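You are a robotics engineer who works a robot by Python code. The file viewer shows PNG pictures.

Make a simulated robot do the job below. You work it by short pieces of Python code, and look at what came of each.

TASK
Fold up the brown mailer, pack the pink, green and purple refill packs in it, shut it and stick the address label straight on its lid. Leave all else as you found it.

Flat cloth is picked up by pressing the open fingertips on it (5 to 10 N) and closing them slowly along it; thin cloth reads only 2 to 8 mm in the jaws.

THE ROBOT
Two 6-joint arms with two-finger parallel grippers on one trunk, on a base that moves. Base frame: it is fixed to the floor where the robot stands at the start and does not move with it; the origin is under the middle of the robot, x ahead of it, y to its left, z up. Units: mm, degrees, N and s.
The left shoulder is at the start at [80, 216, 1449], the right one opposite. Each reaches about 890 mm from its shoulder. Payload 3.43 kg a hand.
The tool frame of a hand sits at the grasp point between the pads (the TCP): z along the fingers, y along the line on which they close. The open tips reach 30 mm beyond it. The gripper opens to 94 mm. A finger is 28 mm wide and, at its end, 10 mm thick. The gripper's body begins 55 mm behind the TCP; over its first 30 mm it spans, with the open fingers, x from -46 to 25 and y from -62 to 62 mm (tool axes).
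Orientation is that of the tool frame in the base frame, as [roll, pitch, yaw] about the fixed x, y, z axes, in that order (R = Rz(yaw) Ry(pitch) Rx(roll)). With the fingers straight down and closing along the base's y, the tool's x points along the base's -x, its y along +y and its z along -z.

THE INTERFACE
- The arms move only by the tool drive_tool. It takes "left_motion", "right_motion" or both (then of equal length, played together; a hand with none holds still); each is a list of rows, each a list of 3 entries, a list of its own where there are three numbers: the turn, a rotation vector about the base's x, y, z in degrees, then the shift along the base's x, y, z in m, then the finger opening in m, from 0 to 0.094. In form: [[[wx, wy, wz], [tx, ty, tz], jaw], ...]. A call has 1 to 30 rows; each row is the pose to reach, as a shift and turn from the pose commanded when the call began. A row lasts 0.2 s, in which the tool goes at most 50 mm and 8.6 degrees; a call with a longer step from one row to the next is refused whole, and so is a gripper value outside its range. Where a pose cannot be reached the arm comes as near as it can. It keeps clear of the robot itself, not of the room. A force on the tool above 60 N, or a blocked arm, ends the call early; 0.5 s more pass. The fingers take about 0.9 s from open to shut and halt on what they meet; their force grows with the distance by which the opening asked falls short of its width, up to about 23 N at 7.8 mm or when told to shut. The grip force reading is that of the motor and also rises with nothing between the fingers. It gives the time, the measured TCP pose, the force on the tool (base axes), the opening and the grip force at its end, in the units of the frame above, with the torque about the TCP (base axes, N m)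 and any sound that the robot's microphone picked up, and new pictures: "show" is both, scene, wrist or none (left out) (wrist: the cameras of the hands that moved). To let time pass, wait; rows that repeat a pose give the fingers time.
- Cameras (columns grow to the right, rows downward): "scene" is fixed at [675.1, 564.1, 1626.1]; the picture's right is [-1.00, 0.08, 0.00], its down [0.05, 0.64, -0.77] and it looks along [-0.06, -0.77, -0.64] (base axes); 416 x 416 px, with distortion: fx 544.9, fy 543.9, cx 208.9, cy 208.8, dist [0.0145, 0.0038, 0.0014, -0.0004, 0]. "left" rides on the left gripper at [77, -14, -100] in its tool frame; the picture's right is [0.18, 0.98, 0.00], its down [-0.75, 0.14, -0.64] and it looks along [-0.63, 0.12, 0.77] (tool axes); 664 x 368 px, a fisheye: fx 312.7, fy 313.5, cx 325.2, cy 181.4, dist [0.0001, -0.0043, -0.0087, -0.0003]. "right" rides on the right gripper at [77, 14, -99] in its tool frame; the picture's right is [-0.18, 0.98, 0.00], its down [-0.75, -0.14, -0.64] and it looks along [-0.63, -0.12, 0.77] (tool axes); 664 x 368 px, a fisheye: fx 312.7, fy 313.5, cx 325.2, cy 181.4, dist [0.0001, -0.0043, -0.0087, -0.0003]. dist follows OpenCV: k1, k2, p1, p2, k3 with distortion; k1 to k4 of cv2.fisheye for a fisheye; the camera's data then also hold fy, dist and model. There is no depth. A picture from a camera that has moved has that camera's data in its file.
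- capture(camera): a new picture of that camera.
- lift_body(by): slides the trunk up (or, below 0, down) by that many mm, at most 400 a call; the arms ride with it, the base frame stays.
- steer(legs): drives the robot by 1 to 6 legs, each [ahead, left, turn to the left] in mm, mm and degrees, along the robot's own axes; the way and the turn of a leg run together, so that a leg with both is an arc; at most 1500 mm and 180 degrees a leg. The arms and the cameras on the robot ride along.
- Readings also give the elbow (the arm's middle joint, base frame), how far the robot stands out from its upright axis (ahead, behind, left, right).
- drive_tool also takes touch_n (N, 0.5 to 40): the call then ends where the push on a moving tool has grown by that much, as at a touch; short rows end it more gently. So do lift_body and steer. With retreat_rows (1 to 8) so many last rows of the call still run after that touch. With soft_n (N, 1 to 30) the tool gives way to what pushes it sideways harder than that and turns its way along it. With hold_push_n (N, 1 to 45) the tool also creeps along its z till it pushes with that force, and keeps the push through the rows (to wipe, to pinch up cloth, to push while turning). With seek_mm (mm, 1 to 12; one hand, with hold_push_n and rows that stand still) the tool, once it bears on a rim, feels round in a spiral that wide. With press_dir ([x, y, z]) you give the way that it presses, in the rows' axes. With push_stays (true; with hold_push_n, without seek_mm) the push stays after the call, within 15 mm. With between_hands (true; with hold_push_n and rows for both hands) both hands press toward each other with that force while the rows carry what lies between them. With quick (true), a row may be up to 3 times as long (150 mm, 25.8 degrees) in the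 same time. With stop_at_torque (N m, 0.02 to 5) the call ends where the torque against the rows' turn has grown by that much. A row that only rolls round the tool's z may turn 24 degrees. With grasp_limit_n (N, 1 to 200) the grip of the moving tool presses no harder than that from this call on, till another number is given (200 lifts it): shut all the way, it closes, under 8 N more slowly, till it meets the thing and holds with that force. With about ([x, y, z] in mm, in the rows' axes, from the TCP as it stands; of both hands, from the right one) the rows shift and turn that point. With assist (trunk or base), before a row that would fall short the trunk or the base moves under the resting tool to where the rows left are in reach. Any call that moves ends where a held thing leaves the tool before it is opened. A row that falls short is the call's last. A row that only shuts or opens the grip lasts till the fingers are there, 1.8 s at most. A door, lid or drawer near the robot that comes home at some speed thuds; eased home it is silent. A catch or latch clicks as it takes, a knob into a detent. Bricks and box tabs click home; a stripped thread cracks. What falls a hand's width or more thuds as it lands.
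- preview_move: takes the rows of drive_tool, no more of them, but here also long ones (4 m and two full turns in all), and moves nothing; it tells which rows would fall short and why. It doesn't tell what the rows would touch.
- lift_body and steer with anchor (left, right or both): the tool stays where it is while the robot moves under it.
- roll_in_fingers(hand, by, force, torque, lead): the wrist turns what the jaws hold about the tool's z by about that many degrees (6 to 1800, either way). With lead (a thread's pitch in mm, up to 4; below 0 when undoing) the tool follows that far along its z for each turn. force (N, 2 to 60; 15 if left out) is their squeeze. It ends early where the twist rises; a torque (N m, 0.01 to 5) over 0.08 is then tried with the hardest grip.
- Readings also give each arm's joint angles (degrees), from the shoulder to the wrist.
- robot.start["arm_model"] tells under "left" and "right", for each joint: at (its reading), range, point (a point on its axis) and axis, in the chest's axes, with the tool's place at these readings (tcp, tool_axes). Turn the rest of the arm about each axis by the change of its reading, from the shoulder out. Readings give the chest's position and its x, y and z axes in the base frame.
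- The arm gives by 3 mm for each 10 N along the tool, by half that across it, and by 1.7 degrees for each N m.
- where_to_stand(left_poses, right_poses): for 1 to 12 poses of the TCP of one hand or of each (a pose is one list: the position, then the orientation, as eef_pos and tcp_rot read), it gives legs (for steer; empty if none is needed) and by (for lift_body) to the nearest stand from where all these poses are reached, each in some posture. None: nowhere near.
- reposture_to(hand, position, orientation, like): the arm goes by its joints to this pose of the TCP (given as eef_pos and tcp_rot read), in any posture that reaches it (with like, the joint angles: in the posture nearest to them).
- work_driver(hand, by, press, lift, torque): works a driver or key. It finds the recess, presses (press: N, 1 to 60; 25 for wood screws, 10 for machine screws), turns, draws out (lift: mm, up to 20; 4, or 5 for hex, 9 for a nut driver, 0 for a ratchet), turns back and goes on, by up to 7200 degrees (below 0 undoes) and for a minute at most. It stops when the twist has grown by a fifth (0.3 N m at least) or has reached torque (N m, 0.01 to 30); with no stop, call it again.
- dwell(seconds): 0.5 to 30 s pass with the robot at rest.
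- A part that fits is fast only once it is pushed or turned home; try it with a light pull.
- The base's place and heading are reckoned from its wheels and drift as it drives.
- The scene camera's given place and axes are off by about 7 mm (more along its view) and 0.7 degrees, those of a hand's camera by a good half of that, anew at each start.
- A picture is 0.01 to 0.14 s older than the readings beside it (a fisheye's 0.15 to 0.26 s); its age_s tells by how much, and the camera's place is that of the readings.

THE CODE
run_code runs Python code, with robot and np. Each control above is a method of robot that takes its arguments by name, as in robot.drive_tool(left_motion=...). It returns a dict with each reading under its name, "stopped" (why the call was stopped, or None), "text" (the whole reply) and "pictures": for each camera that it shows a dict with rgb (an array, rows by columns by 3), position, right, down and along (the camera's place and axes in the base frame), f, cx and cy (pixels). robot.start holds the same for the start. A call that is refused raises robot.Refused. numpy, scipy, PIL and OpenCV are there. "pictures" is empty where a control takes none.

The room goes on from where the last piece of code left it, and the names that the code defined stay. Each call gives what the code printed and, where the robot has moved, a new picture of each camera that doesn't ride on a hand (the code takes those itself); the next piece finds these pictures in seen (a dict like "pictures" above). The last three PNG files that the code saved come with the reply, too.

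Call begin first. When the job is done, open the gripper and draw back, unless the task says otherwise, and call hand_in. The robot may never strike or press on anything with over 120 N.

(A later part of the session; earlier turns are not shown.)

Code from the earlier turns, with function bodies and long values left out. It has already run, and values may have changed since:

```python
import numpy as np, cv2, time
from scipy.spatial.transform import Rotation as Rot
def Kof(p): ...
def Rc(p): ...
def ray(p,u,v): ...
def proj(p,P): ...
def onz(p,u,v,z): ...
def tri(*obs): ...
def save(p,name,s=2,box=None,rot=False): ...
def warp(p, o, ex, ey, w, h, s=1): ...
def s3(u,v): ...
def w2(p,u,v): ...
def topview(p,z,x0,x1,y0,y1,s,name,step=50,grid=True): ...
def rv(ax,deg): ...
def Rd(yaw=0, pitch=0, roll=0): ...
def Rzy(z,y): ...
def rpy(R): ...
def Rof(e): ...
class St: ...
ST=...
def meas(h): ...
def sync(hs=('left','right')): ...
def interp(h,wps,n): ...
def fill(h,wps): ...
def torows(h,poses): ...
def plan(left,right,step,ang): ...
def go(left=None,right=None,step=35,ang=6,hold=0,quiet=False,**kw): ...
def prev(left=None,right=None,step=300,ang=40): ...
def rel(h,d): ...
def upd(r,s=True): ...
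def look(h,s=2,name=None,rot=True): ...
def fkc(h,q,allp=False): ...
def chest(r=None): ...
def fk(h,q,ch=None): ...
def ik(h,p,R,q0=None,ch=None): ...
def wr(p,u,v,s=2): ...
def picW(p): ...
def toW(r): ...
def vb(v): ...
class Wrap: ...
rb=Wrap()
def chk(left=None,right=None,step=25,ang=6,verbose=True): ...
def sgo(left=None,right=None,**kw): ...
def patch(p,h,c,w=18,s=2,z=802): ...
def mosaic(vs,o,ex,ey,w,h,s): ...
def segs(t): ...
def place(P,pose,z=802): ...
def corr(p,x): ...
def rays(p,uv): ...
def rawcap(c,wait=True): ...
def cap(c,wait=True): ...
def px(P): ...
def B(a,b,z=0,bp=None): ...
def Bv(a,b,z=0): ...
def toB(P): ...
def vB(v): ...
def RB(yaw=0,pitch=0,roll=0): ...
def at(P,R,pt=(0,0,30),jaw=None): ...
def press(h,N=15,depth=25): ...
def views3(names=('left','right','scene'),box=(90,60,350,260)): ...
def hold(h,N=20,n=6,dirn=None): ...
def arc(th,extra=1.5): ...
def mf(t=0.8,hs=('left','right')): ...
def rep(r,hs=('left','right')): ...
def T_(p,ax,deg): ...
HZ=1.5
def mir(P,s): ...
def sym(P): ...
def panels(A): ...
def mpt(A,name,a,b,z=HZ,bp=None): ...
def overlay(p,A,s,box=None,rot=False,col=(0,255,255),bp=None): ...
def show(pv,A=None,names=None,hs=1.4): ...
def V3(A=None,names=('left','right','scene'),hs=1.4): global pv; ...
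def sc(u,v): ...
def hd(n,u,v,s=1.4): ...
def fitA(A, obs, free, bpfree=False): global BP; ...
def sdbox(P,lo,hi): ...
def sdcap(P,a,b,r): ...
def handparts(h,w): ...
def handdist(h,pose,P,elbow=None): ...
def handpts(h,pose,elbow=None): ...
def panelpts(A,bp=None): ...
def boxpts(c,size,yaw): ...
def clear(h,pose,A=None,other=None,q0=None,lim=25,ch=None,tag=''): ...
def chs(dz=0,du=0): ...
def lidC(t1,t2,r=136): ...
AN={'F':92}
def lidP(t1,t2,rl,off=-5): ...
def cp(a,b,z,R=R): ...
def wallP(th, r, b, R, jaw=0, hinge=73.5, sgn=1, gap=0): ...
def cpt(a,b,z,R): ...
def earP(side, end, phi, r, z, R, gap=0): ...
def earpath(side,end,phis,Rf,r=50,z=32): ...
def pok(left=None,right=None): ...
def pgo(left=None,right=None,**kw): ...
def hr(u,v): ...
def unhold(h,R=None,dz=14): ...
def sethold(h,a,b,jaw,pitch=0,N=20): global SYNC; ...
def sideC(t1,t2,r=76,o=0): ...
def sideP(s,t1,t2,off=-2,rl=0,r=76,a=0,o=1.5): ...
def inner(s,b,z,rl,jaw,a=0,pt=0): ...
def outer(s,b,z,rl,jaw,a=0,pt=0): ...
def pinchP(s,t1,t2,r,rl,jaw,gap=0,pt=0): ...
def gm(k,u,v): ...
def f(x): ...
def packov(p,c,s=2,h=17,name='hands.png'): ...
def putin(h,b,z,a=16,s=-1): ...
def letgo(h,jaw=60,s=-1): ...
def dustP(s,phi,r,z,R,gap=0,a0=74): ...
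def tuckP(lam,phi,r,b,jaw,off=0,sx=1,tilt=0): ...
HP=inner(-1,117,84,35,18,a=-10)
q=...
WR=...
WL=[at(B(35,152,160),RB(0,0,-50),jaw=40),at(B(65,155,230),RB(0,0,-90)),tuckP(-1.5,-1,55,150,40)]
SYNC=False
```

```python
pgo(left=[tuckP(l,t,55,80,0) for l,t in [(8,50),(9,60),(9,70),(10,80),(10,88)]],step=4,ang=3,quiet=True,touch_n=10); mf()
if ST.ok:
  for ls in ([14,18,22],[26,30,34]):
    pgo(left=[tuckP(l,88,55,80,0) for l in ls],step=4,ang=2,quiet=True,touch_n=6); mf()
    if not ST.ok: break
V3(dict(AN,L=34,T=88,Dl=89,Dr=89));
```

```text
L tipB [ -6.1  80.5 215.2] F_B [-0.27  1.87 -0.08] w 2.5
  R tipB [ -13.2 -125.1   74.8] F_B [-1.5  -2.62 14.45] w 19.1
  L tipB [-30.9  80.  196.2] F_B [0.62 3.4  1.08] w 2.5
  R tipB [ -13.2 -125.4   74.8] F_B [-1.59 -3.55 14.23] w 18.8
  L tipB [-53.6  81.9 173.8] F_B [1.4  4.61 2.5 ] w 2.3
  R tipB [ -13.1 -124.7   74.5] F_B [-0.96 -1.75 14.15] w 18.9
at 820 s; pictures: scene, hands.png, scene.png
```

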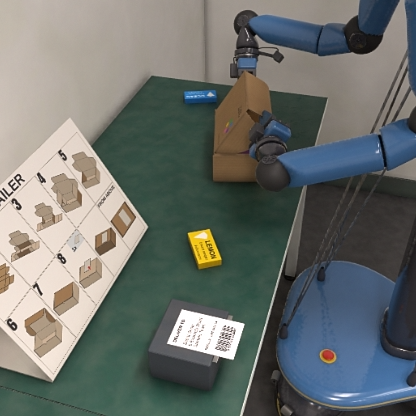

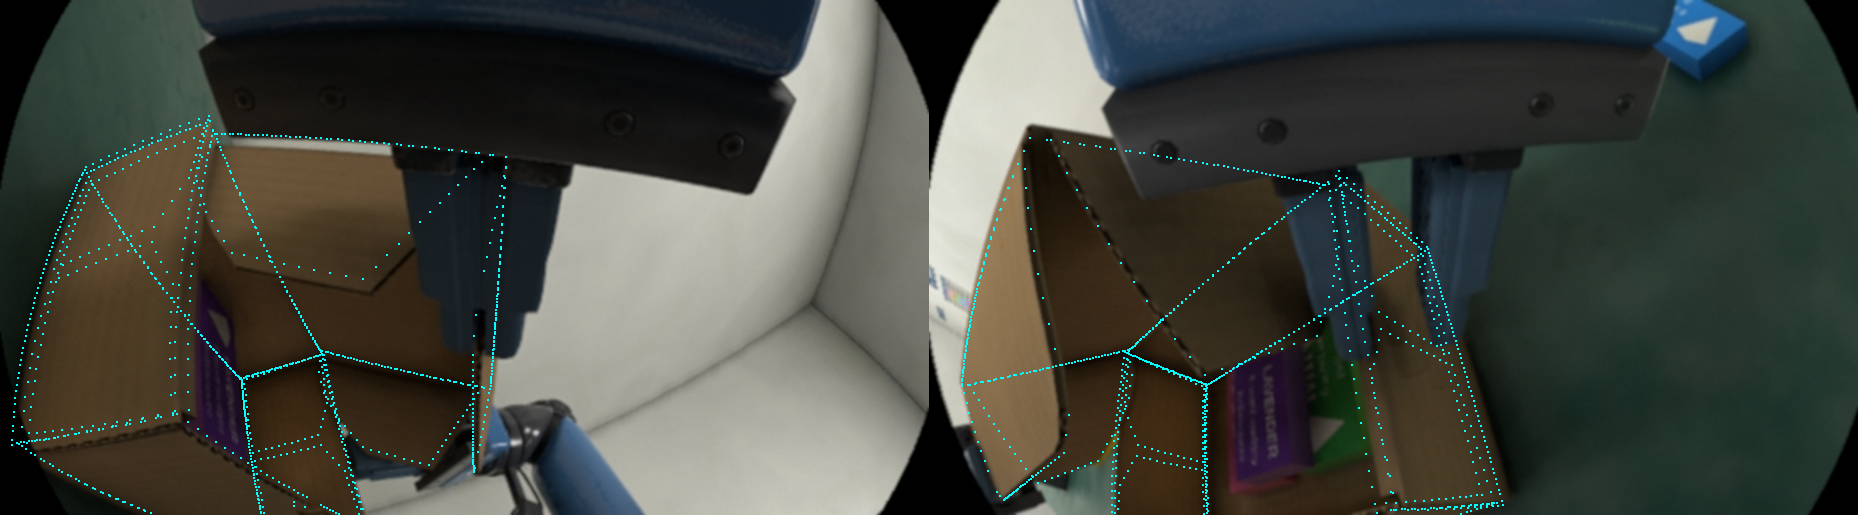

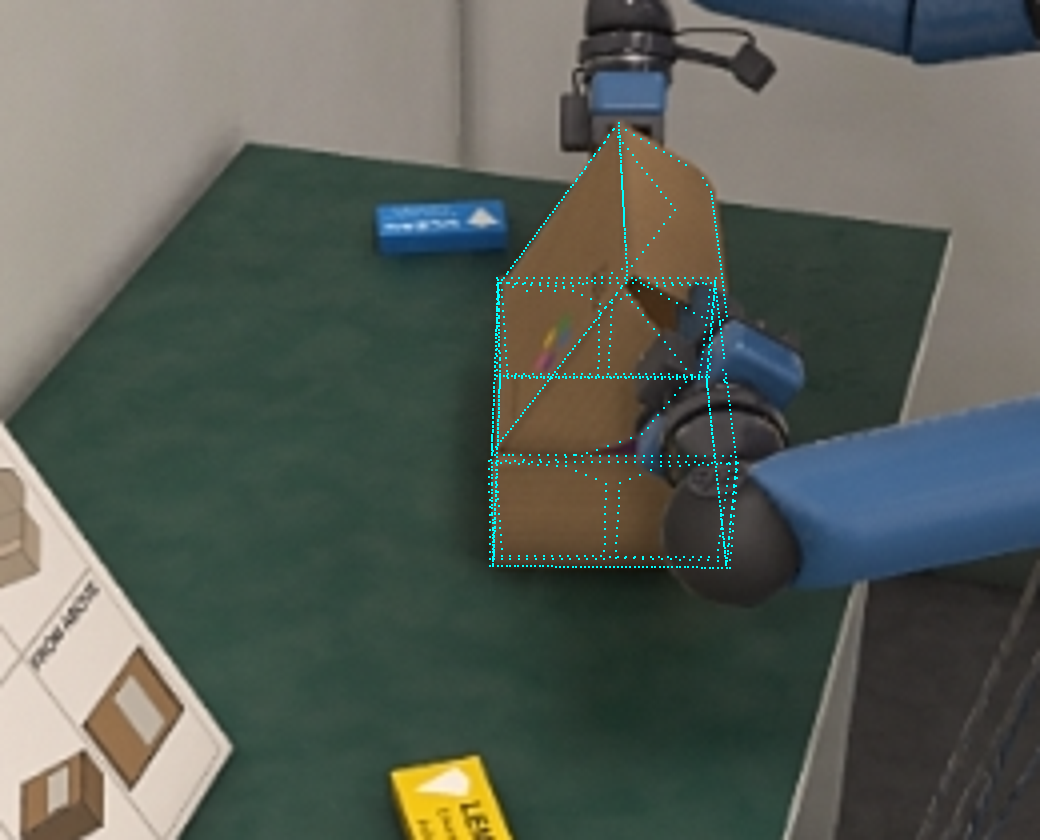

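```python
for ls in ([38,42,45],[48,52]):
    pgo(left=[tuckP(l,88,55,82,0) for l in ls],step=4,ang=2,quiet=True,touch_n=6); mf()
    if not ST.ok: break
V3(dict(AN,L=52,T=88,Dl=90,Dr=90));
```

```text
L tipB [-68.3  80.5 148.2] F_B [-1.02  1.31  1.86] w 2.3
  R tipB [ -13.2 -124.9   74.5] F_B [ 0.72 -0.71 14.32] w 19.5
  L tipB [-74.9  81.9 130.1] F_B [-1.79  1.12  2.93] w 2.3
  R tipB [ -13.2 -124.9   74.5] F_B [ 0.98 -0.68 14.09] w 19.5
at 826 s; pictures: scene, hands.png, scene.png
```

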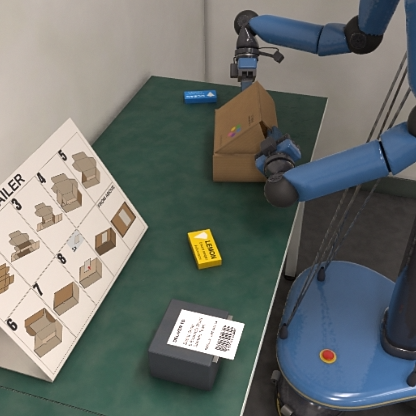

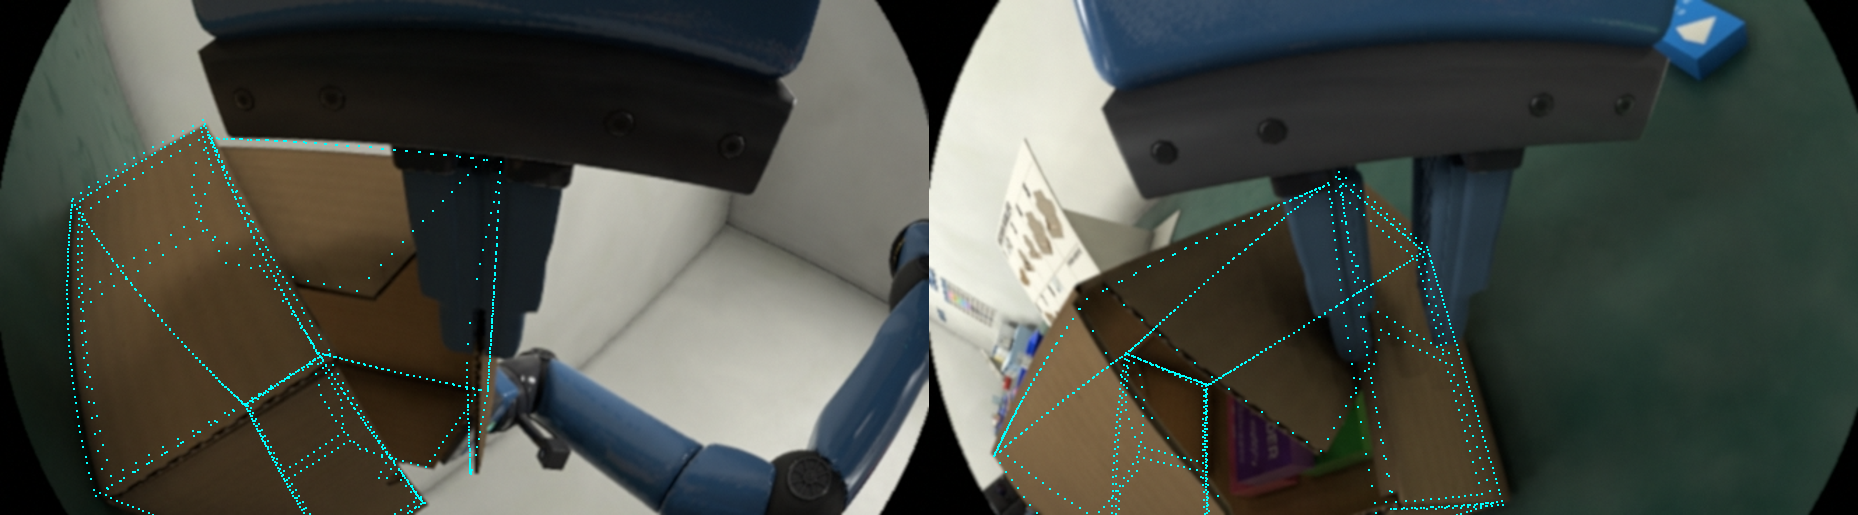

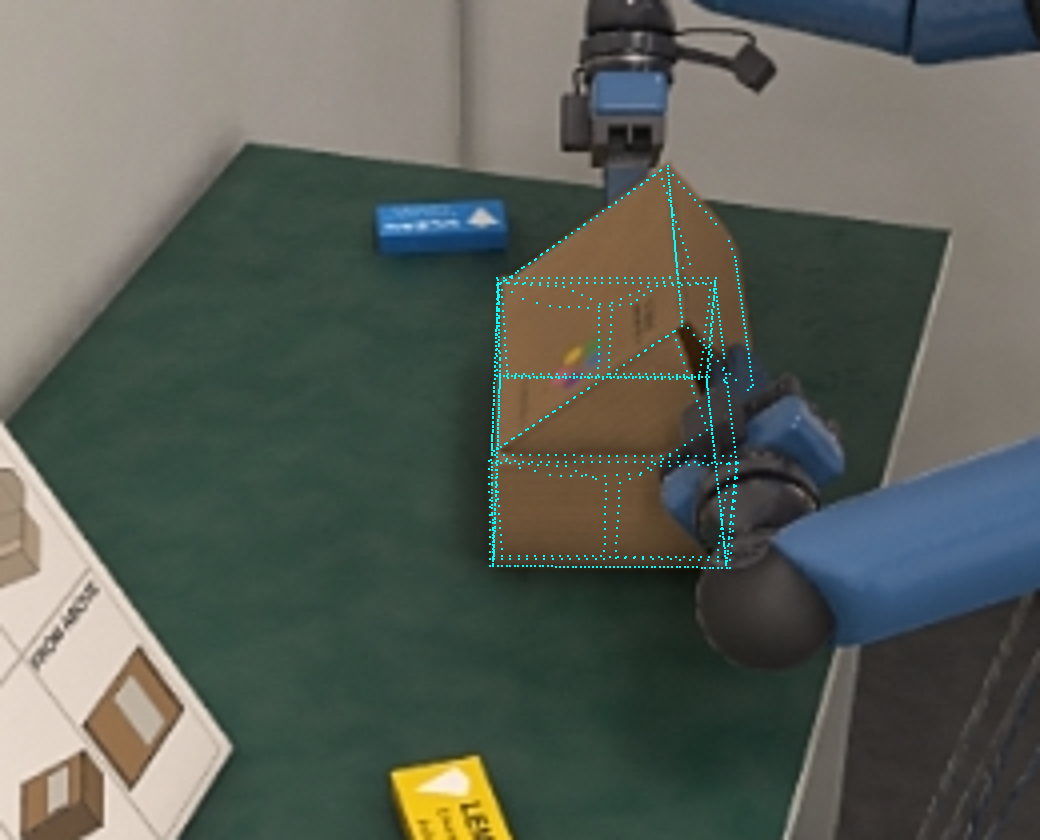

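```python
import inspect
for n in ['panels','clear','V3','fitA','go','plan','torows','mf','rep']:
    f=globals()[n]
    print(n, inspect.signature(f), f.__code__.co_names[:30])
print(HZ, ST.jaw, SYNC)
for h in ['left','right']:
    p,R=meas(h); print(h,toB(p).round(1),toB(p+R@[0,0,30]).round(1), ST.jaw[h])
V3(dict(AN,L=52,T=88))
```

```text
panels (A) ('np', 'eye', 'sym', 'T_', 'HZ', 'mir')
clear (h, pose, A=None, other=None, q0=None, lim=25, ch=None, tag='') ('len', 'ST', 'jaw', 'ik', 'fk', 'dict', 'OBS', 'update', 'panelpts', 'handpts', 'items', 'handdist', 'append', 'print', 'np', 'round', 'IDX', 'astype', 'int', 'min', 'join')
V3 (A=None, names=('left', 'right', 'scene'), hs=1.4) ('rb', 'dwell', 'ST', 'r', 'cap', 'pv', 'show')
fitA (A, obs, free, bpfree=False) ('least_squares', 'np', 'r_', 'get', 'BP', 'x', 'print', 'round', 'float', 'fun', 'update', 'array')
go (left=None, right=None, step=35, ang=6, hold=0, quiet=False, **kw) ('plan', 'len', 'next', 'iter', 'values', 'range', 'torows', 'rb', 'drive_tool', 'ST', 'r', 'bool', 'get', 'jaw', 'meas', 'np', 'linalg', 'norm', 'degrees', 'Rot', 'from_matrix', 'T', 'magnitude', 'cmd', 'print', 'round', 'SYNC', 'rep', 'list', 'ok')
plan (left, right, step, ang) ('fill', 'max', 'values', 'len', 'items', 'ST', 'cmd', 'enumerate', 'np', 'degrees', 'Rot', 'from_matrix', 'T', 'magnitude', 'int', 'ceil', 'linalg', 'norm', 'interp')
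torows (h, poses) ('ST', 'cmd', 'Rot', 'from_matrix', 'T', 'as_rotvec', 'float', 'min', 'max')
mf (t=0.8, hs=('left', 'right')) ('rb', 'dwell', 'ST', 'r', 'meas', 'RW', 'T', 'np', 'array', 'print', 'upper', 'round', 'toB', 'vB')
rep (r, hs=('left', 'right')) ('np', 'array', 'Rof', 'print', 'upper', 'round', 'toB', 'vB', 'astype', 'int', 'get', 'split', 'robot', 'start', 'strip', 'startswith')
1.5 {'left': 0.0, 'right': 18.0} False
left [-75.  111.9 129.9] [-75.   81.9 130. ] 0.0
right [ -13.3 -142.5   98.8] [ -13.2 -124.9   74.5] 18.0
at 826 s; pictures: scene, hands.png, scene.png
```

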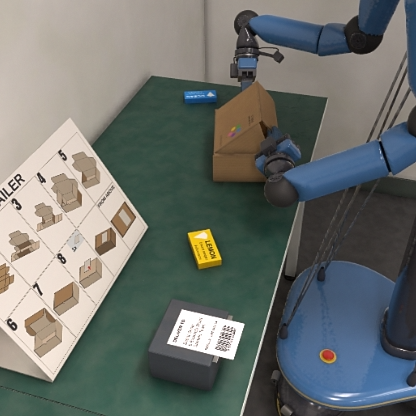

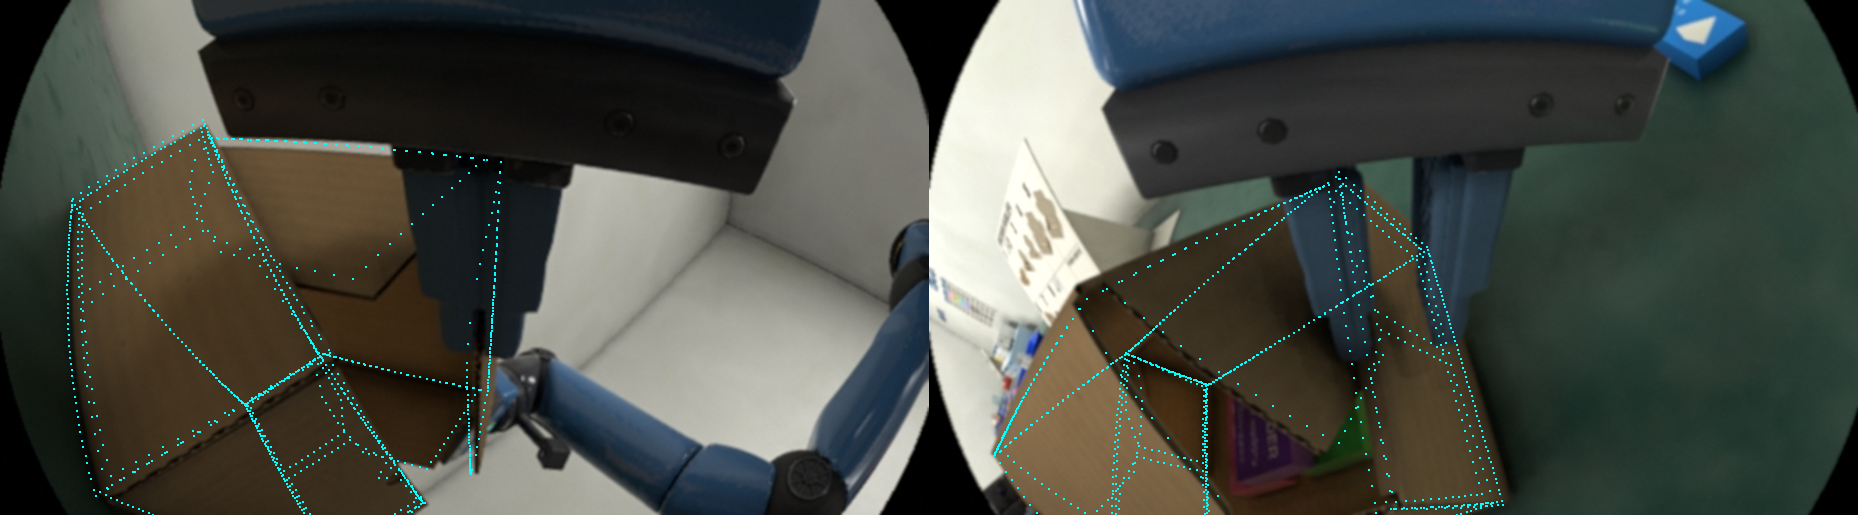

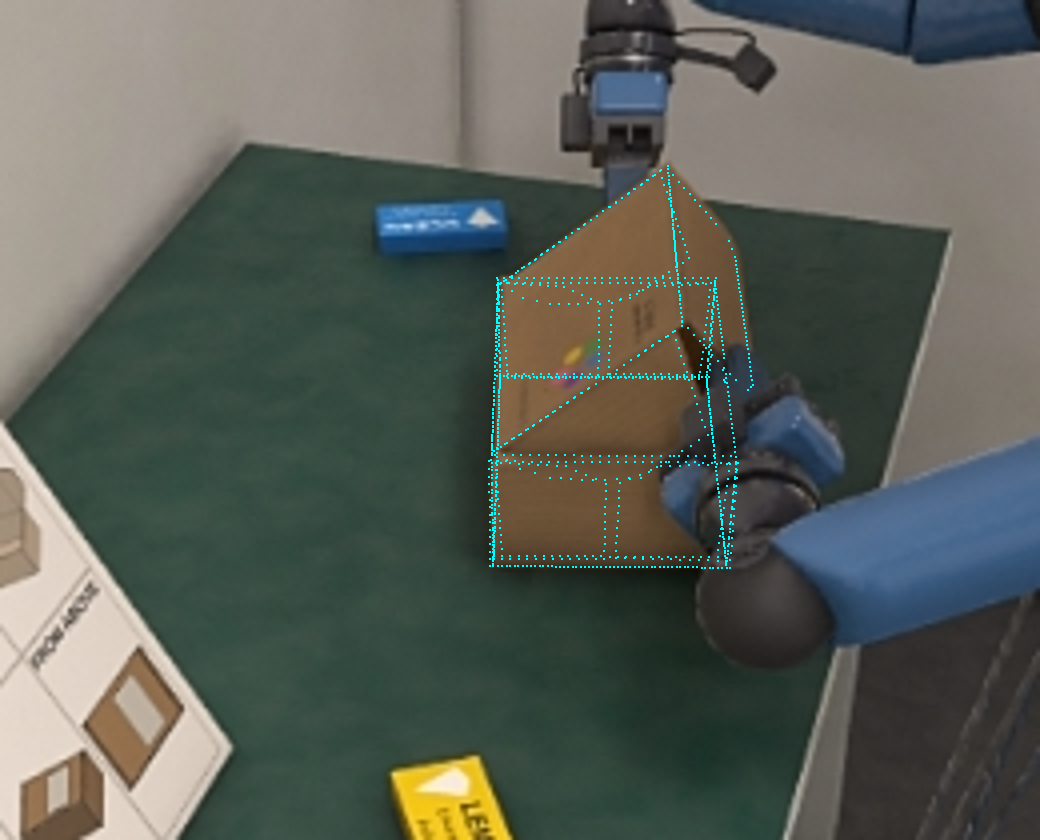

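```python
mf(0.6,['left'])
for l,t in [(47,80),(42,72),(37,64)]:
    pgo(left=[tuckP(l,t,55,82,0)],step=8,ang=4,quiet=True)
    print(l,t); mf(0.6,['left'])
```

```text
L tipB [-75.1  82.  130.1] F_B [-2.21  1.16  2.61] w 2.3
47 80
  L tipB [-75.6  81.4 148. ] F_B [-1.05 -0.73  1.6 ] w 2.3
42 72
  L tipB [-73.3  81.8 167.5] F_B [-0.78 -0.78  1.21] w 2.3
37 64
  L tipB [-66.8  81.7 187.1] F_B [-0.43 -1.4   1.5 ] w 2.3
at 832 s; pictures: scene
```

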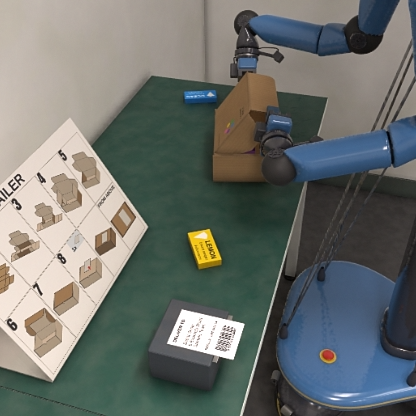

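```python
pgo(left=[tuckP(35,61,55,82,0)],step=8,ang=4,quiet=True)
go(left=[tuckP(35,61,55,82,12)],quiet=True); go(left=[tuckP(35,61,55,82,24)],quiet=True)
mf(0.6,['left'])
V3(dict(AN,L=33,T=58))
```

```text
L tipB [-62.1  82.7 194.3] F_B [-0.29 -0.26  0.14] w 24.4
at 836 s; pictures: scene, hands.png, scene.png
```

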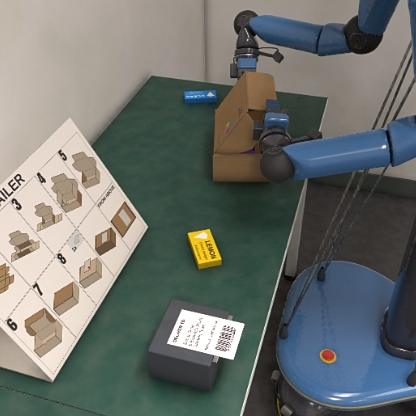

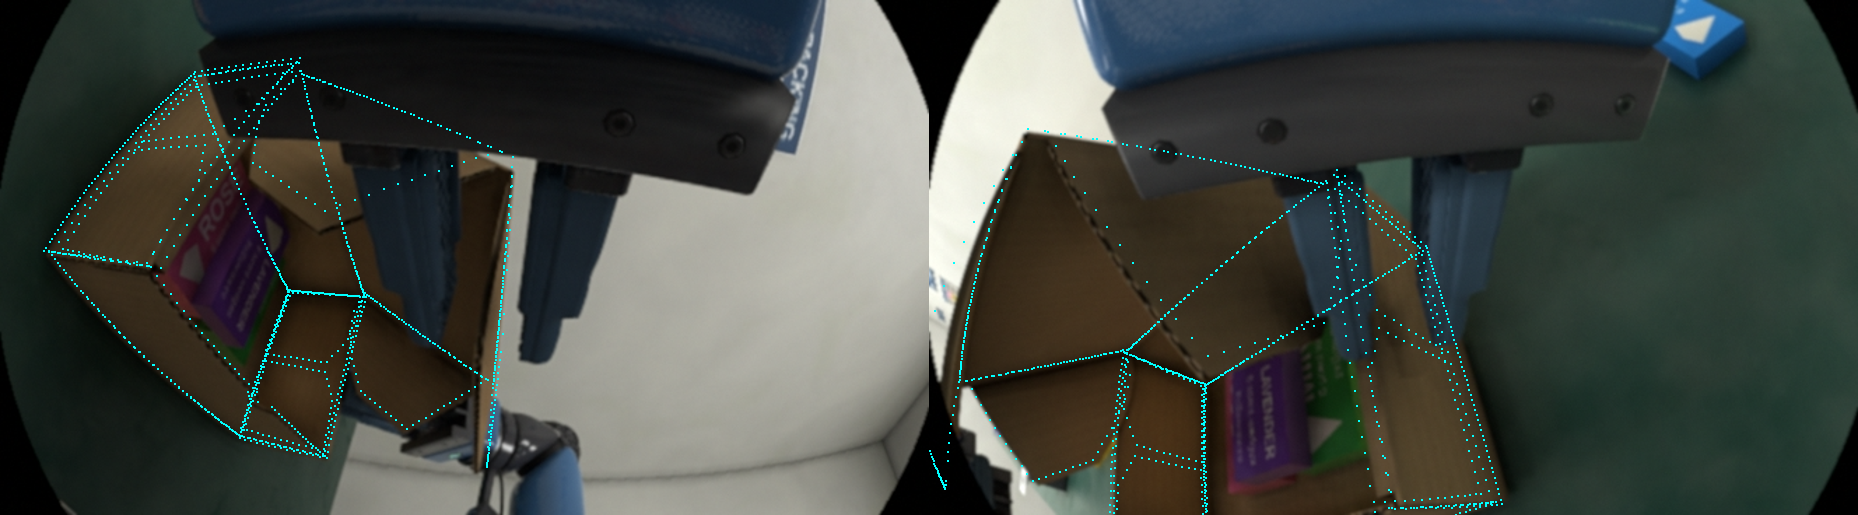

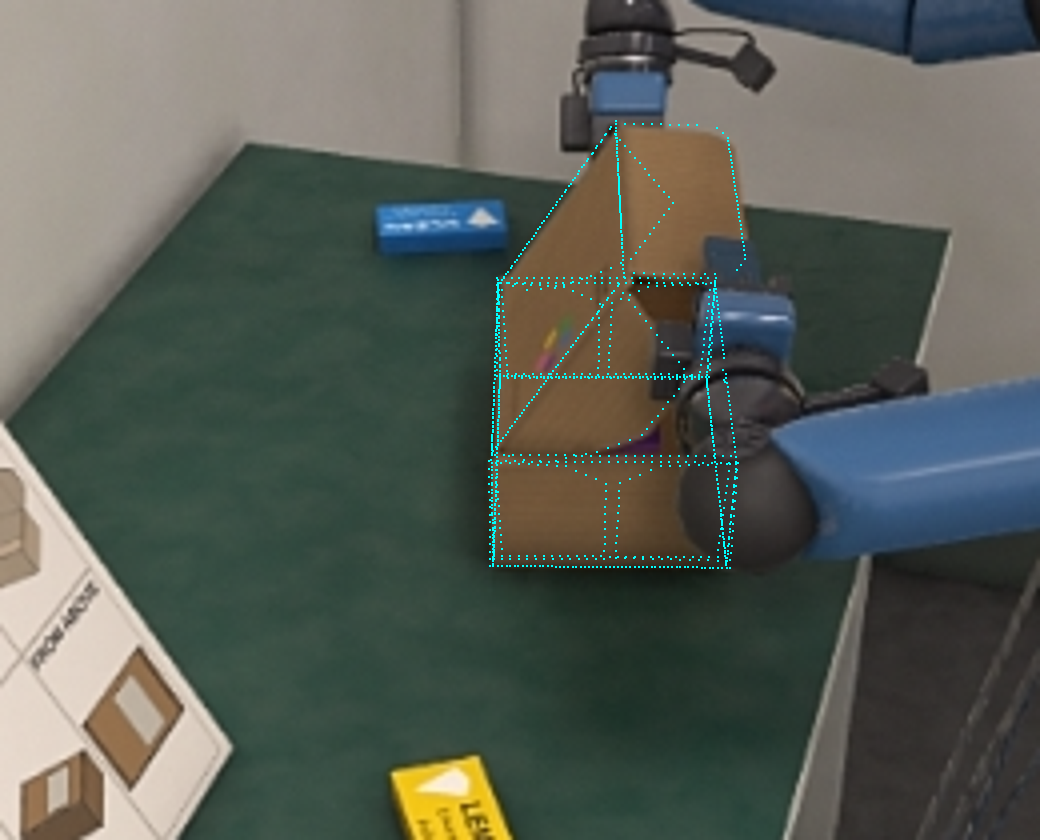

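```python
SYNC=True
pgo(left=[tuckP(34,60,55,112,24),tuckP(34,60,55,135,24)],step=12,quiet=True)
rep(ST.r,['left'])
print({k:v for k,v in ST.r.items() if 'joint' in k})
print([ (j['range']) for j in robot.start['arm_model']['left']['joints']] if 'joints' in robot.start['arm_model']['left'] else robot.start['arm_model']['left'].keys())
for sx in (1,-1):
  for tilt in (0,20,-20):
    print('--- sx',sx,'tilt',tilt)
    q=None
    for l,t in [(33,59),(52,90),(62,109),(68,104)]:
        P=tuckP(l,t,36,55,0,off=-11.5,sx=sx,tilt=tilt)
        if l==33: print('  z_B',vB(P[1][:,2]).round(2))
        out=clear('left',P,dict(AN,L=l,T=t),other=meas('right')+(18,),lim=15)
```

```text
left hand would fall short: row 1, 2 (row 1: the arm would meet the robot's body; short by 5.0 mm and 0.0 degrees; the last pose is in reach with the trunk moved by -650.0 mm; with assist the robot looks for a place from which the rows are in reach)
Traceback (most recent call last):
  File "code113", line 2, in <module>
    pgo(left=[tuckP(34,60,55,112,24),tuckP(34,60,55,135,24)],step=12,quiet=True)
    ~~~^^^^^^^^^^^^^^^^^^^^^^^^^^^^^^^^^^^^^^^^^^^^^^^^^^^^^^^^^^^^^^^^^^^^^^^^^
  File "code47", line 11, in pgo
    if not pok(left,right): raise RuntimeError('preview short')
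                            ^^^^^^^^^^^^^^^^^^^^^^^^^^^^^^^^^^^
RuntimeError: preview short
at 836 s; pictures: scene
```

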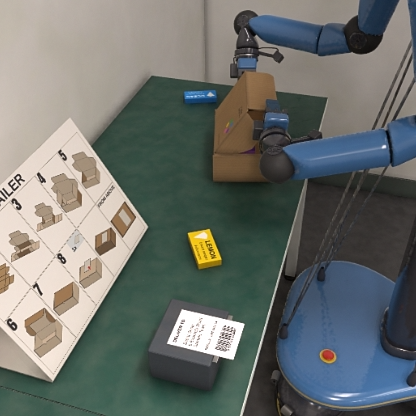

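```python
print({k:np.round(v,1) if not isinstance(v,(str,dict)) and v is not None else v for k,v in ST.r.items() if k not in('text','pictures')})
am=robot.start['arm_model']['left']; print(type(am)); print(am if not isinstance(am,dict) else {k:(v if k!='joints' else [j['range'] for j in v]) for k,v in am.items()})
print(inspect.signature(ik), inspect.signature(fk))
```

```text
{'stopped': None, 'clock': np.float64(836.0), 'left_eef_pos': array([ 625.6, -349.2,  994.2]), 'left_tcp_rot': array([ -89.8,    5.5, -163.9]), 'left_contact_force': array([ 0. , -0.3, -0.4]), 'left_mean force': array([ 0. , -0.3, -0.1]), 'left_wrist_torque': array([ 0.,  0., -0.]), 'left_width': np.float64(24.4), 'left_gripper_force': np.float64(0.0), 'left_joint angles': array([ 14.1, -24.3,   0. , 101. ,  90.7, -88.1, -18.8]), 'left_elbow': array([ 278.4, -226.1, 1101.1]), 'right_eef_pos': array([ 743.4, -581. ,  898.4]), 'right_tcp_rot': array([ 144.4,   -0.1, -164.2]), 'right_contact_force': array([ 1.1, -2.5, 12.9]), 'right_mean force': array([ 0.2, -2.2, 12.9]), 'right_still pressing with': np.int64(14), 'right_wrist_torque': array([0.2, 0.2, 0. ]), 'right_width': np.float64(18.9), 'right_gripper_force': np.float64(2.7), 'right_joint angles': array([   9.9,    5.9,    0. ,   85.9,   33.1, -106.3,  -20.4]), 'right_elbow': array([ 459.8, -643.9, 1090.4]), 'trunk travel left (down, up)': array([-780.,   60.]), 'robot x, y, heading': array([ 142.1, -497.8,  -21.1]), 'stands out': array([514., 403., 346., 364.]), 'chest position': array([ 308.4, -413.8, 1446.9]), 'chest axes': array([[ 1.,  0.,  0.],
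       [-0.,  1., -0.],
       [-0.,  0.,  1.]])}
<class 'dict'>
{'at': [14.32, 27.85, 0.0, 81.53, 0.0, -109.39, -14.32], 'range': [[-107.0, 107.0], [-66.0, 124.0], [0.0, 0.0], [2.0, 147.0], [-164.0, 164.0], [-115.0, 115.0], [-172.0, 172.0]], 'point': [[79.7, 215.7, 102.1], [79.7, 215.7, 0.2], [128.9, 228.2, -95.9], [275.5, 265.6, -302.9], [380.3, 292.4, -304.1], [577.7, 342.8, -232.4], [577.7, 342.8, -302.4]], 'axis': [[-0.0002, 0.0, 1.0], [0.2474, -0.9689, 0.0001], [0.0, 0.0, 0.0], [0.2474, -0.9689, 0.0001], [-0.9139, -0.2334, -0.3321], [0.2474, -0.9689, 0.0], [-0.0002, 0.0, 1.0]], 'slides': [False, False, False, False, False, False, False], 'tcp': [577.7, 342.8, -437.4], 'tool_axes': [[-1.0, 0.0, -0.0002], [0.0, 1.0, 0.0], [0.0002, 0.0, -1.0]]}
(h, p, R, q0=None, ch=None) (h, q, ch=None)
at 836 s; pictures: none, as the robot has not moved
```

```python
c0=chs(); print(c0)
def chs2(dz=0,du=0,dv=0):
    c=chs(dz,du)
    return (np.array(c[0])+[0,dv,0],)+tuple(c[1:])
for dv in (110,):
  ch=chs2(0,0,dv)
  clear('left',tuckP(34,60,55,135,24),dict(AN,L=33,T=59),ch=ch,tag='out')
  clear('right',meas('right')+(18,),dict(AN,L=33,T=59),ch=ch,tag='R')
  for sx in (1,-1):
    for tilt in (0,20,-20):
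      print('--- sx',sx,'tilt',tilt)
      for l,t in [(33,59),(52,90),(62,109),(68,104)]:
        P=tuckP(l,t,36,55,0,off=-11.5,sx=sx,tilt=tilt)
        if l==33: print('  z_B',vB(P[1][:,2]).round(2))
        out=clear('left',P,dict(AN,L=l,T=t),lim=15,ch=ch)
```

```text
(array([ 308.37, -413.77, 1446.9 ]), array([[ 1., -0., -0.],
       [ 0.,  1.,  0.],
       [ 0., -0.,  1.]]))
out l q [ -5 -27 103  95 -70 -18]  zmin 145 
R r q [  25   11   79   29 -113  -34]  zmin 63 f+/Fr:5 f+/Dr:0 body/Dr:24 f+/Sr:-1 f+/Ir:3
--- sx 1 tilt 0
  z_B [ 0. -1.  0.]
 l q [-22 -19 101  96 -52 -12]  zmin 161 f+/T:-5
 l q [-27 -19  89 108 -50 -78]  zmin 68 f+/T:-5
 l q [ -27  -16   80  113  -52 -115]  zmin 11 f+/T:-5 f+/Dl:1
 l q [ -28  -15   76  116  -52 -119]  zmin -4 f+/F:5 f-/F:6 f+/T:-5 f+/Fl:5 f+/Dl:3 f+/Sl:2 f-/Sl:4 f+/Il:2
--- sx 1 tilt 20
  z_B [-0.01 -0.94  0.34]
 l q [-24 -13  80 127 -65 -40]  zmin 91 f+/T:-6 f-/T:-6 f+/Dl:6 body/Dl:6
 l q [-20  -6  67 111 -79 -86]  zmin 38 body/L:12 f+/T:-6 f-/T:-6 body/Fl:7 f+/Dl:-8 f-/Dl:4 body/Dl:7 body/Sl:1 body/Il:8
 l q [ -18   -4   66  100  -79 -110]  zmin 3 body/L:11 f+/T:-6 f-/T:-6 body/Fl:14 body/Bl:14 f+/Dl:-9 f-/Dl:-3 body/Dl:9 body/Sl:1 body/Il:8
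 l q [ -19   -3   63  100  -79 -114]  zmin -11 f+/F:6 f-/F:5 body/L:11 f+/T:-6 f-/T:-6 f+/Fl:3 f-/Fl:5 body/Fl:5 body/Bl:8 f+/Dl:-8 f-/Dl:-1 body/Dl:8 f+/Sl:-1 f-/Sl:1 body/Sl:1 f+/Il:-1 f-/Il:1 body/Il:8
--- sx 1 tilt -20
  z_B [ 0.01 -0.94 -0.34]
 l q [-25 -19 116  60 -54  23]  zmin 193 f+/T:1
 l q [-45 -26 103  91 -13 -57]  zmin 98 f+/T:1
 l q [ -49  -22   87  164  -23 -157] IKERR 3 zmin 18 f+/T:1
 l q [ -49  -21   83  164  -26 -158] IKERR 6 zmin 3 f+/F:5 f+/T:1
--- sx -1 tilt 0
  z_B [ 0. -1.  0.]
 l q [ -23  -20  109   81  -50 -172] IKERR 33 zmin 161 f-/T:-5
 l q [-27 -19  89 108 -50 102]  zmin 93 f-/T:-5
 l q [-27 -16  80 113 -52  65]  zmin 66 f-/T:-5 f-/Dl:1
 l q [-28 -15  76 116 -52  60]  zmin 52 f+/F:6 f-/F:5 f-/T:-5 f-/Fl:5 f-/Dl:3 f+/Sl:4 f-/Sl:2 f-/Il:2
--- sx -1 tilt 20
  z_B [-0.01 -0.94  0.34]
 l q [ -21  -18  105   92  -53 -172] IKERR 92 zmin 91 f+/T:-6 f-/T:-6 f-/Dl:6 body/Dl:6
 l q [-20  -6  67 111 -79  94]  zmin 57 f+/T:-6 f-/T:-6 body/Fl:4 f+/Dl:4 f-/Dl:-8 body/Dl:6 body/Sl:1 body/Il:8
 l q [-18  -4  66 100 -79  70]  zmin 59 body/L:11 f+/T:-6 f-/T:-6 body/Fl:10 body/Bl:10 f+/Dl:-3 f-/Dl:-9 body/Dl:8 body/Sl:1 body/Il:8
 l q [-19  -3  63 100 -79  66]  zmin 46 f+/F:5 f-/F:6 body/L:11 f+/T:-6 f-/T:-6 f+/Fl:5 f-/Fl:3 body/Fl:4 body/Bl:8 f+/Dl:-1 f-/Dl:-8 body/Dl:8 f+/Sl:1 f-/Sl:-1 body/Sl:1 f+/Il:1 f-/Il:-1 body/Il:8
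--- sx -1 tilt -20
  z_B [ 0.01 -0.94 -0.34]
 l q [ -25  -19  116   60  -54 -157]  zmin 193 f-/T:1
 l q [-45 -26 103  91 -13 123]  zmin 113 f-/T:1
 l q [-49 -22  87 164 -23  23] IKERR 3 zmin 71 f-/T:1
 l q [-49 -21  83 164 -26  22] IKERR 6 zmin 57 f-/F:5 f-/T:1
at 836 s; pictures: none, as the robot has not moved
```

```python
def tuckQ(lam,phi,r,b,off=-1.5):
    M=panels(dict(AN,B=89.5,L=lam,T=phi))['T'][0]; q=M@np.array([295.5+r,b,HZ+off,1]); return q[:3], -M[:3,2]
def Rzx(zb,xb):
    z=Bv(*zb); z=z/np.linalg.norm(z); x=Bv(*xb); x=x-z*(x@z); x/=np.linalg.norm(x); return np.stack([x,np.cross(z,x),z],1)
def cornerP(l,t,r,b,R,gap=0):
    q,n=tuckQ(l,t,r,b,-1.5-gap); nW=Bv(*n)
    cs=[np.array([sx_*12.5,sy_*8.5,28.5]) for sx_ in(-1,1) for sy_ in (-1,1)]
    c=min(cs,key=lambda c:(R@c)@nW)
    return at(B(*q)+1.5*nW,R,tuple(c),0),c
print(tuckQ(33,59,45,40),tuckQ(62,109,45,40))
for dv,dz in ((0,55),(60,0),(60,55),(110,0)):
  ch=chs2(dz,0,dv); print('=== dv',dv,'dz',dz)
  clear('left',tuckP(34,60,55,135,24),dict(AN,L=33,T=59),ch=ch,tag='out')
  clear('right',meas('right')+(18,),dict(AN,L=33,T=59),ch=ch,tag='R',lim=0)
  for zb in [(0.35,-0.88,-0.32),(0.35,-0.75,-0.55)]:
      R=Rzx(zb,(0,0,1)); print('-- zb',zb)
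      for l,t in [(33,59),(52,90),(62,109),(68,104)]:
        P,c=cornerP(l,t,45,40,R)
        out=clear('left',P,dict(AN,L=l,T=t),lim=12,ch=ch,tag=str(c))
```

```text
(array([-47.94,  40.  , 201.35]), array([-0.03, -0.  ,  1.  ])) (array([-60.83,  40.  , 104.33]), array([-0.99, -0.  ,  0.17]))
=== dv 0 dz 55
out l q [  30  -20   88   85 -103  -26]  zmin 145 
R r q [ 10   8  74  32 -98 -26]  zmin 63 f+/Fr:5 f+/Dr:0 f+/Sr:-1 f+/Ir:3
-- zb (0.35, -0.88, -0.32)
[-12.5  -8.5  28.5] l q [-21 -33 114  69 -31 103]  zmin 199 f+/T:-0 f-/T:-0
[-12.5  -8.5  28.5] l q [-27 -31 100  92 -24  79]  zmin 133 f-/T:-1
[-12.5  -8.5  28.5] l q [-25 -28  92 102 -26  68]  zmin 101 f-/T:-0
[-12.5  -8.5  28.5] l q [-27 -28  89 108 -25  61]  zmin 87 f-/T:-0
-- zb (0.35, -0.75, -0.55)
[-12.5  -8.5  28.5] l q [-30 -31 122  25 -39 149]  zmin 201 f+/T:-0 f-/T:-1
[-12.5  -8.5  28.5] l q [-36 -31 110  26 -26 149]  zmin 134 f-/T:-1
[12.5 -8.5 28.5] l q [-33 -29  99  44 -20 129]  zmin 82 f+/F:1 f-/F:1 f-/T:-0
[12.5 -8.5 28.5] l q [-34 -29  96  46 -17 127]  zmin 68 f+/F:2 f-/F:-5 body/L:12 f-/T:-0
=== dv 60 dz 0
out l q [ 12 -27 103  91 -86 -17]  zmin 145 
R r q [  18    8   83   31 -110  -28]  zmin 63 f+/Fr:5 f+/Dr:0 f+/Sr:-1 f+/Ir:3
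-- zb (0.35, -0.88, -0.32)
[-12.5  -8.5  28.5] l q [-40 -30 122  29 -24 150]  zmin 199 f+/T:-0 f-/T:-0
[-12.5  -8.5  28.5] l q [-46 -29 110  31 -11 147]  zmin 133 f-/T:-1
[-12.5  -8.5  28.5] l q [-45 -27 102  61  -8 117]  zmin 101 f-/T:-0
[-12.5  -8.5  28.5] l q [-46 -27 100  75  -6 103]  zmin 87 f-/T:-0
-- zb (0.35, -0.75, -0.55)
[-12.5  -8.5  28.5] l q [-44 -25 128   7 -48 172] IKERR 4 zmin 201 f+/T:-0 f-/T:-1
[-12.5  -8.5  28.5] l q [-56 -26 117 164  35  17] IKERR 13 zmin 134 f-/T:-1
[12.5 -8.5 28.5] l q [-47 -27 108   7 -25 172] IKERR 5 zmin 82 f+/F:1 f-/F:1 f-/T:-0
[12.5 -8.5 28.5] l q [-48 -26 105   8 -23 172] IKERR 7 zmin 68 f+/F:2 f-/F:-5 body/L:12 f-/T:-0
=== dv 60 dz 55
out l q [ 12 -23  90  92 -86 -26]  zmin 145 
R r q [  18   10   71   29 -101  -33]  zmin 63 f+/Fr:5 f+/Dr:0 f+/Sr:-1 f+/Ir:3
-- zb (0.35, -0.88, -0.32)
[-12.5  -8.5  28.5] l q [-40 -28 111  44 -16 134]  zmin 199 f+/T:-0 f-/T:-0
[-12.5  -8.5  28.5] l q [-46 -26  97  92  -5  86]  zmin 133 f-/T:-1
[-12.5  -8.5  28.5] l q [-45 -23  89 126  -9  51]  zmin 101 f-/T:-0
[-12.5  -8.5  28.5] l q [-46 -23  86 145 -10  33]  zmin 87 f-/T:-0
-- zb (0.35, -0.75, -0.55)
[-12.5  -8.5  28.5] l q [-53 -25 118 164  36  15] IKERR 22 zmin 201 f+/T:-0 f-/T:-1
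[-12.5  -8.5  28.5] l q [-47 -25 106   8 -25 172] IKERR 8 zmin 134 f-/T:-1
[12.5 -8.5 28.5] l q [-52 -24  96 164  16  17] IKERR 7 zmin 82 f+/F:1 f-/F:1 f-/T:-0
[12.5 -8.5 28.5] l q [-52 -23  93 164  14  17] IKERR 4 zmin 68 f+/F:2 f-/F:-5 body/L:12 f-/T:-0
=== dv 110 dz 0
out l q [ -5 -27 103  95 -70 -18]  zmin 145 
R r q [  25   11   79   29 -113  -34]  zmin 63 f+/Fr:5 f+/Dr:0 f+/Sr:-1 f+/Ir:3
-- zb (0.35, -0.88, -0.32)
[-12.5  -8.5  28.5] l q [-50 -24 118   8 -23 172] IKERR 3 zmin 199 f+/T:-0 f-/T:-0
[-12.5  -8.5  28.5] l q [-56 -23 106 161  12  20]  zmin 133 f-/T:-1
[-12.5  -8.5  28.5] l q [-55 -22  99 159   7  22]  zmin 101 f-/T:-0
[-12.5  -8.5  28.5] l q [-56 -21  96 134   5  48]  zmin 87 f-/T:-0
-- zb (0.35, -0.75, -0.55)
[-12.5  -8.5  28.5] l q [-59 -18 123 164  49  16] IKERR 16 zmin 201 f+/T:-0 f-/T:-1
[-12.5  -8.5  28.5] l q [-60 -20 113 164  38  19] IKERR 4 zmin 134 f-/T:-1
[12.5 -8.5 28.5] l q [-58 -20 104 164  29  19]  zmin 82 f+/F:1 f-/F:1 f-/T:-0
[12.5 -8.5 28.5] l q [-59 -20 101 161  27  23]  zmin 68 f+/F:2 f-/F:-5 body/L:12 f-/T:-0
at 836 s; pictures: none, as the robot has not moved
```

```python
for r_,b_ in [(92,82),(92,70),(92,60),(80,92)]:
    P=tuckP(34,60,r_,b_,24); print(r_,b_,pok(left=[P])); clear('left',P,dict(AN,L=33,T=59),lim=15)
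R=Rzx((0.35,-0.88,-0.32),(0,0,1))
for l,t in [(33,59),(52,90),(68,104)]:
    P,c=cornerP(l,t,45,40,R)
    w=rb.where_to_stand if hasattr(rb,'where_to_stand') else None
    print(l,t,pok(left=[P]))
```

```text
92 82 True
 l q [ 13 -29 104  91 -87 -19]  zmin 143 
92 70 True
 l q [  9 -29 104  92 -83 -19]  zmin 143 
92 60 True
 l q [  5 -29 104  93 -79 -19]  zmin 143 
80 92 True
 l q [ 17 -28 103  90 -91 -18]  zmin 143 
33 59 True
52 90 True
68 104 True
at 836 s; pictures: scene
```

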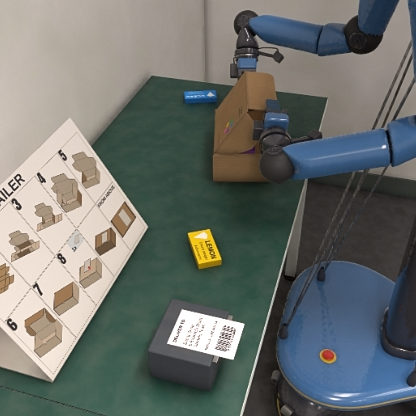

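```python
SYNC=True
pgo(left=[tuckP(34,60,98,72,24)],step=12,quiet=True)
go(left=[tuckP(34,60,98,72,0)],quiet=True,grasp_limit_n=200)
RC=Rzx((0.35,-0.88,-0.32),(0,0,1))
P0=tuckP(34,60,98,66,0,off=-35)
P1,c=cornerP(33.5,59,45,40,RC,gap=25)
Pm=(P0[0]*0.5+P1[0]*0.5+[0,0,5],(Rot.from_matrix(P0[1])*Rot.from_rotvec(0.5*(Rot.from_matrix(P0[1]).inv()*Rot.from_matrix(RC)).as_rotvec())).as_matrix(),0)
for P in (P0,Pm,P1): clear('left',P,dict(AN,L=33,T=59),lim=25)
pgo(left=[P0,Pm,P1],step=20,ang=7)
V3(dict(AN,L=33.5,T=59))
```

```text
l q [  7 -32 112  92 -81 -14]  zmin 177 
 l q [ -8 -37 120  90 -51  38]  zmin 190 
 l q [-22 -35 129  52 -37 124]  zmin 223 
 L p [ 636.2 -403.7 1047.7] tipB [-56.3  31.  238.1] F_B [1.4 0.1 1.3] w 0.0 g 16.2 q [-22 -36   0 129  52 -37 124]
 | right_still pressing with: 14
at 843 s; pictures: scene, hands.png, scene.png
```

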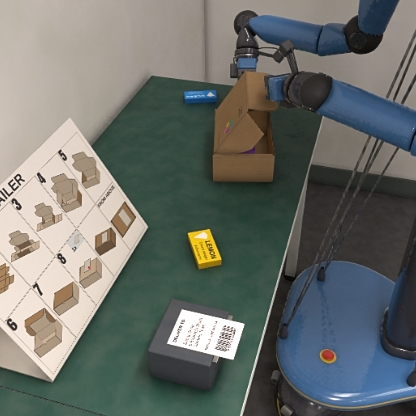

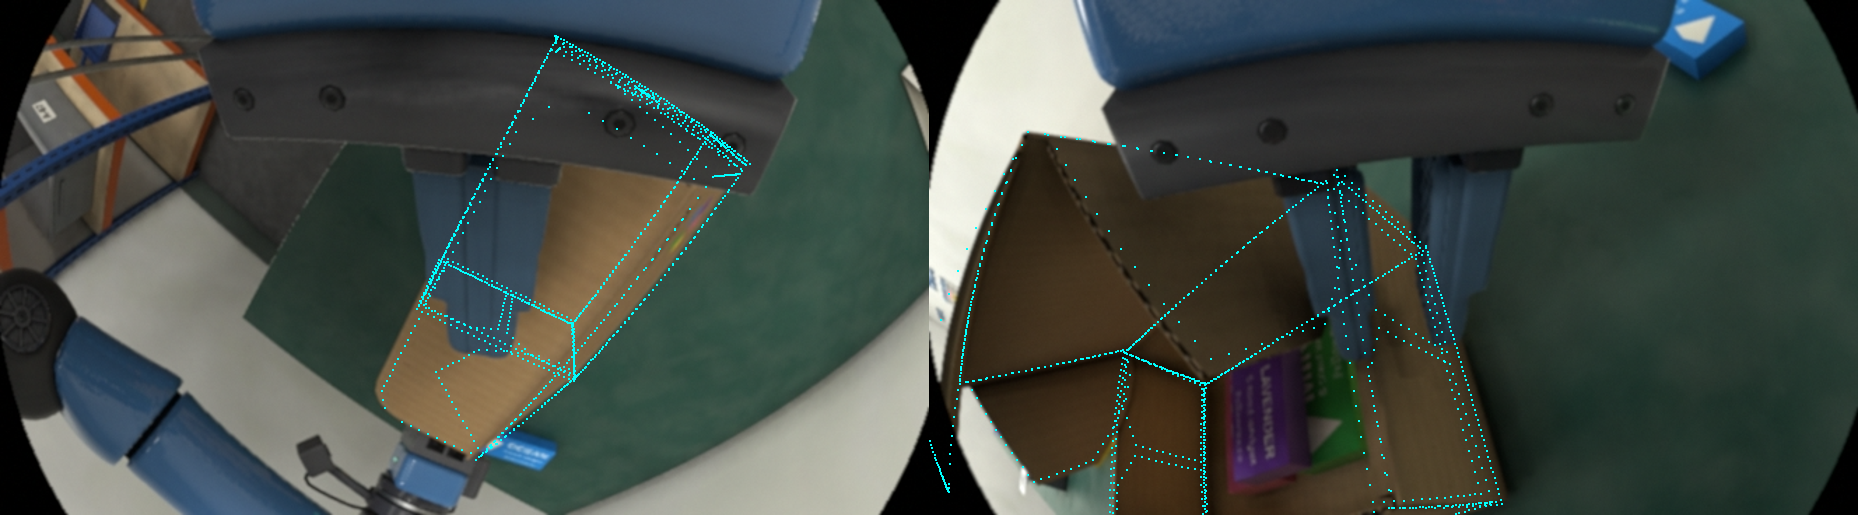

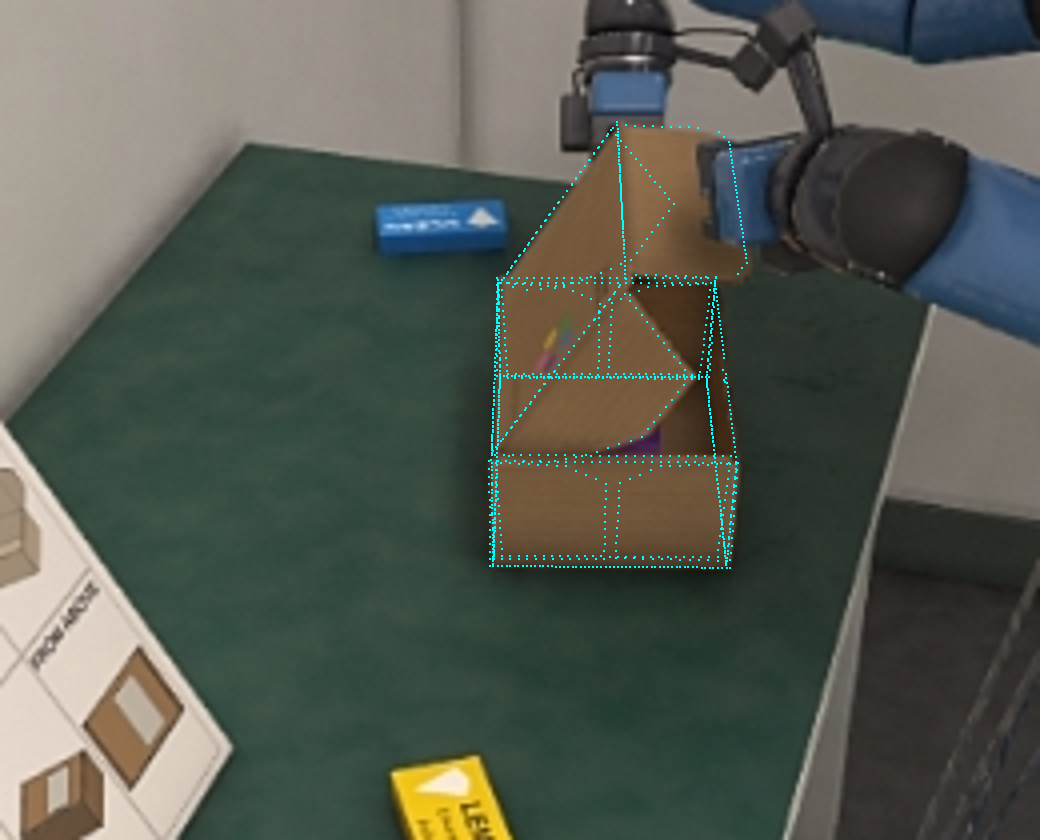

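```python
hold('right',20,6,[0,0,-1])
mf(0.6,['left'])
pgo(left=[cornerP(33.5,59,45,40,RC,gap=3)[0]],step=10,quiet=True)
SYNC=False
mf(0.6,['left'])
for path in ([(33.5,59),(39,64),(45,73)],[(49,82),(52,91)]):
    pgo(left=[cornerP(l,t,45,40,RC)[0] for l,t in path],step=7,quiet=True)
    mf(0.6,['left'])
V3(dict(AN,L=52,T=91))
```

```text
R p [ 743.9 -582.5  897.4] tipB [ -13.6 -126.8   73.1] F_B [-1.5 -3.2 19.7] w 19.6 g 4.4 q [  10    6    0   85   33 -106  -21]
 | right_still pressing with: 20
  L tipB [-56.6  32.2 239.9] F_B [-0.02 -0.01 -0.22] w 0.0
  L tipB [-56.1  29.6 215.9] F_B [-0.25  0.06  0.44] w 0.0
  L tipB [-72.7  33.9 176.9] F_B [-0.3  -0.82  1.21] w 0.0
  L tipB [-73.9  34.4 147.3] F_B [-1.87  1.34  1.71] w 0.0
at 853 s; pictures: scene, hands.png, scene.png
```

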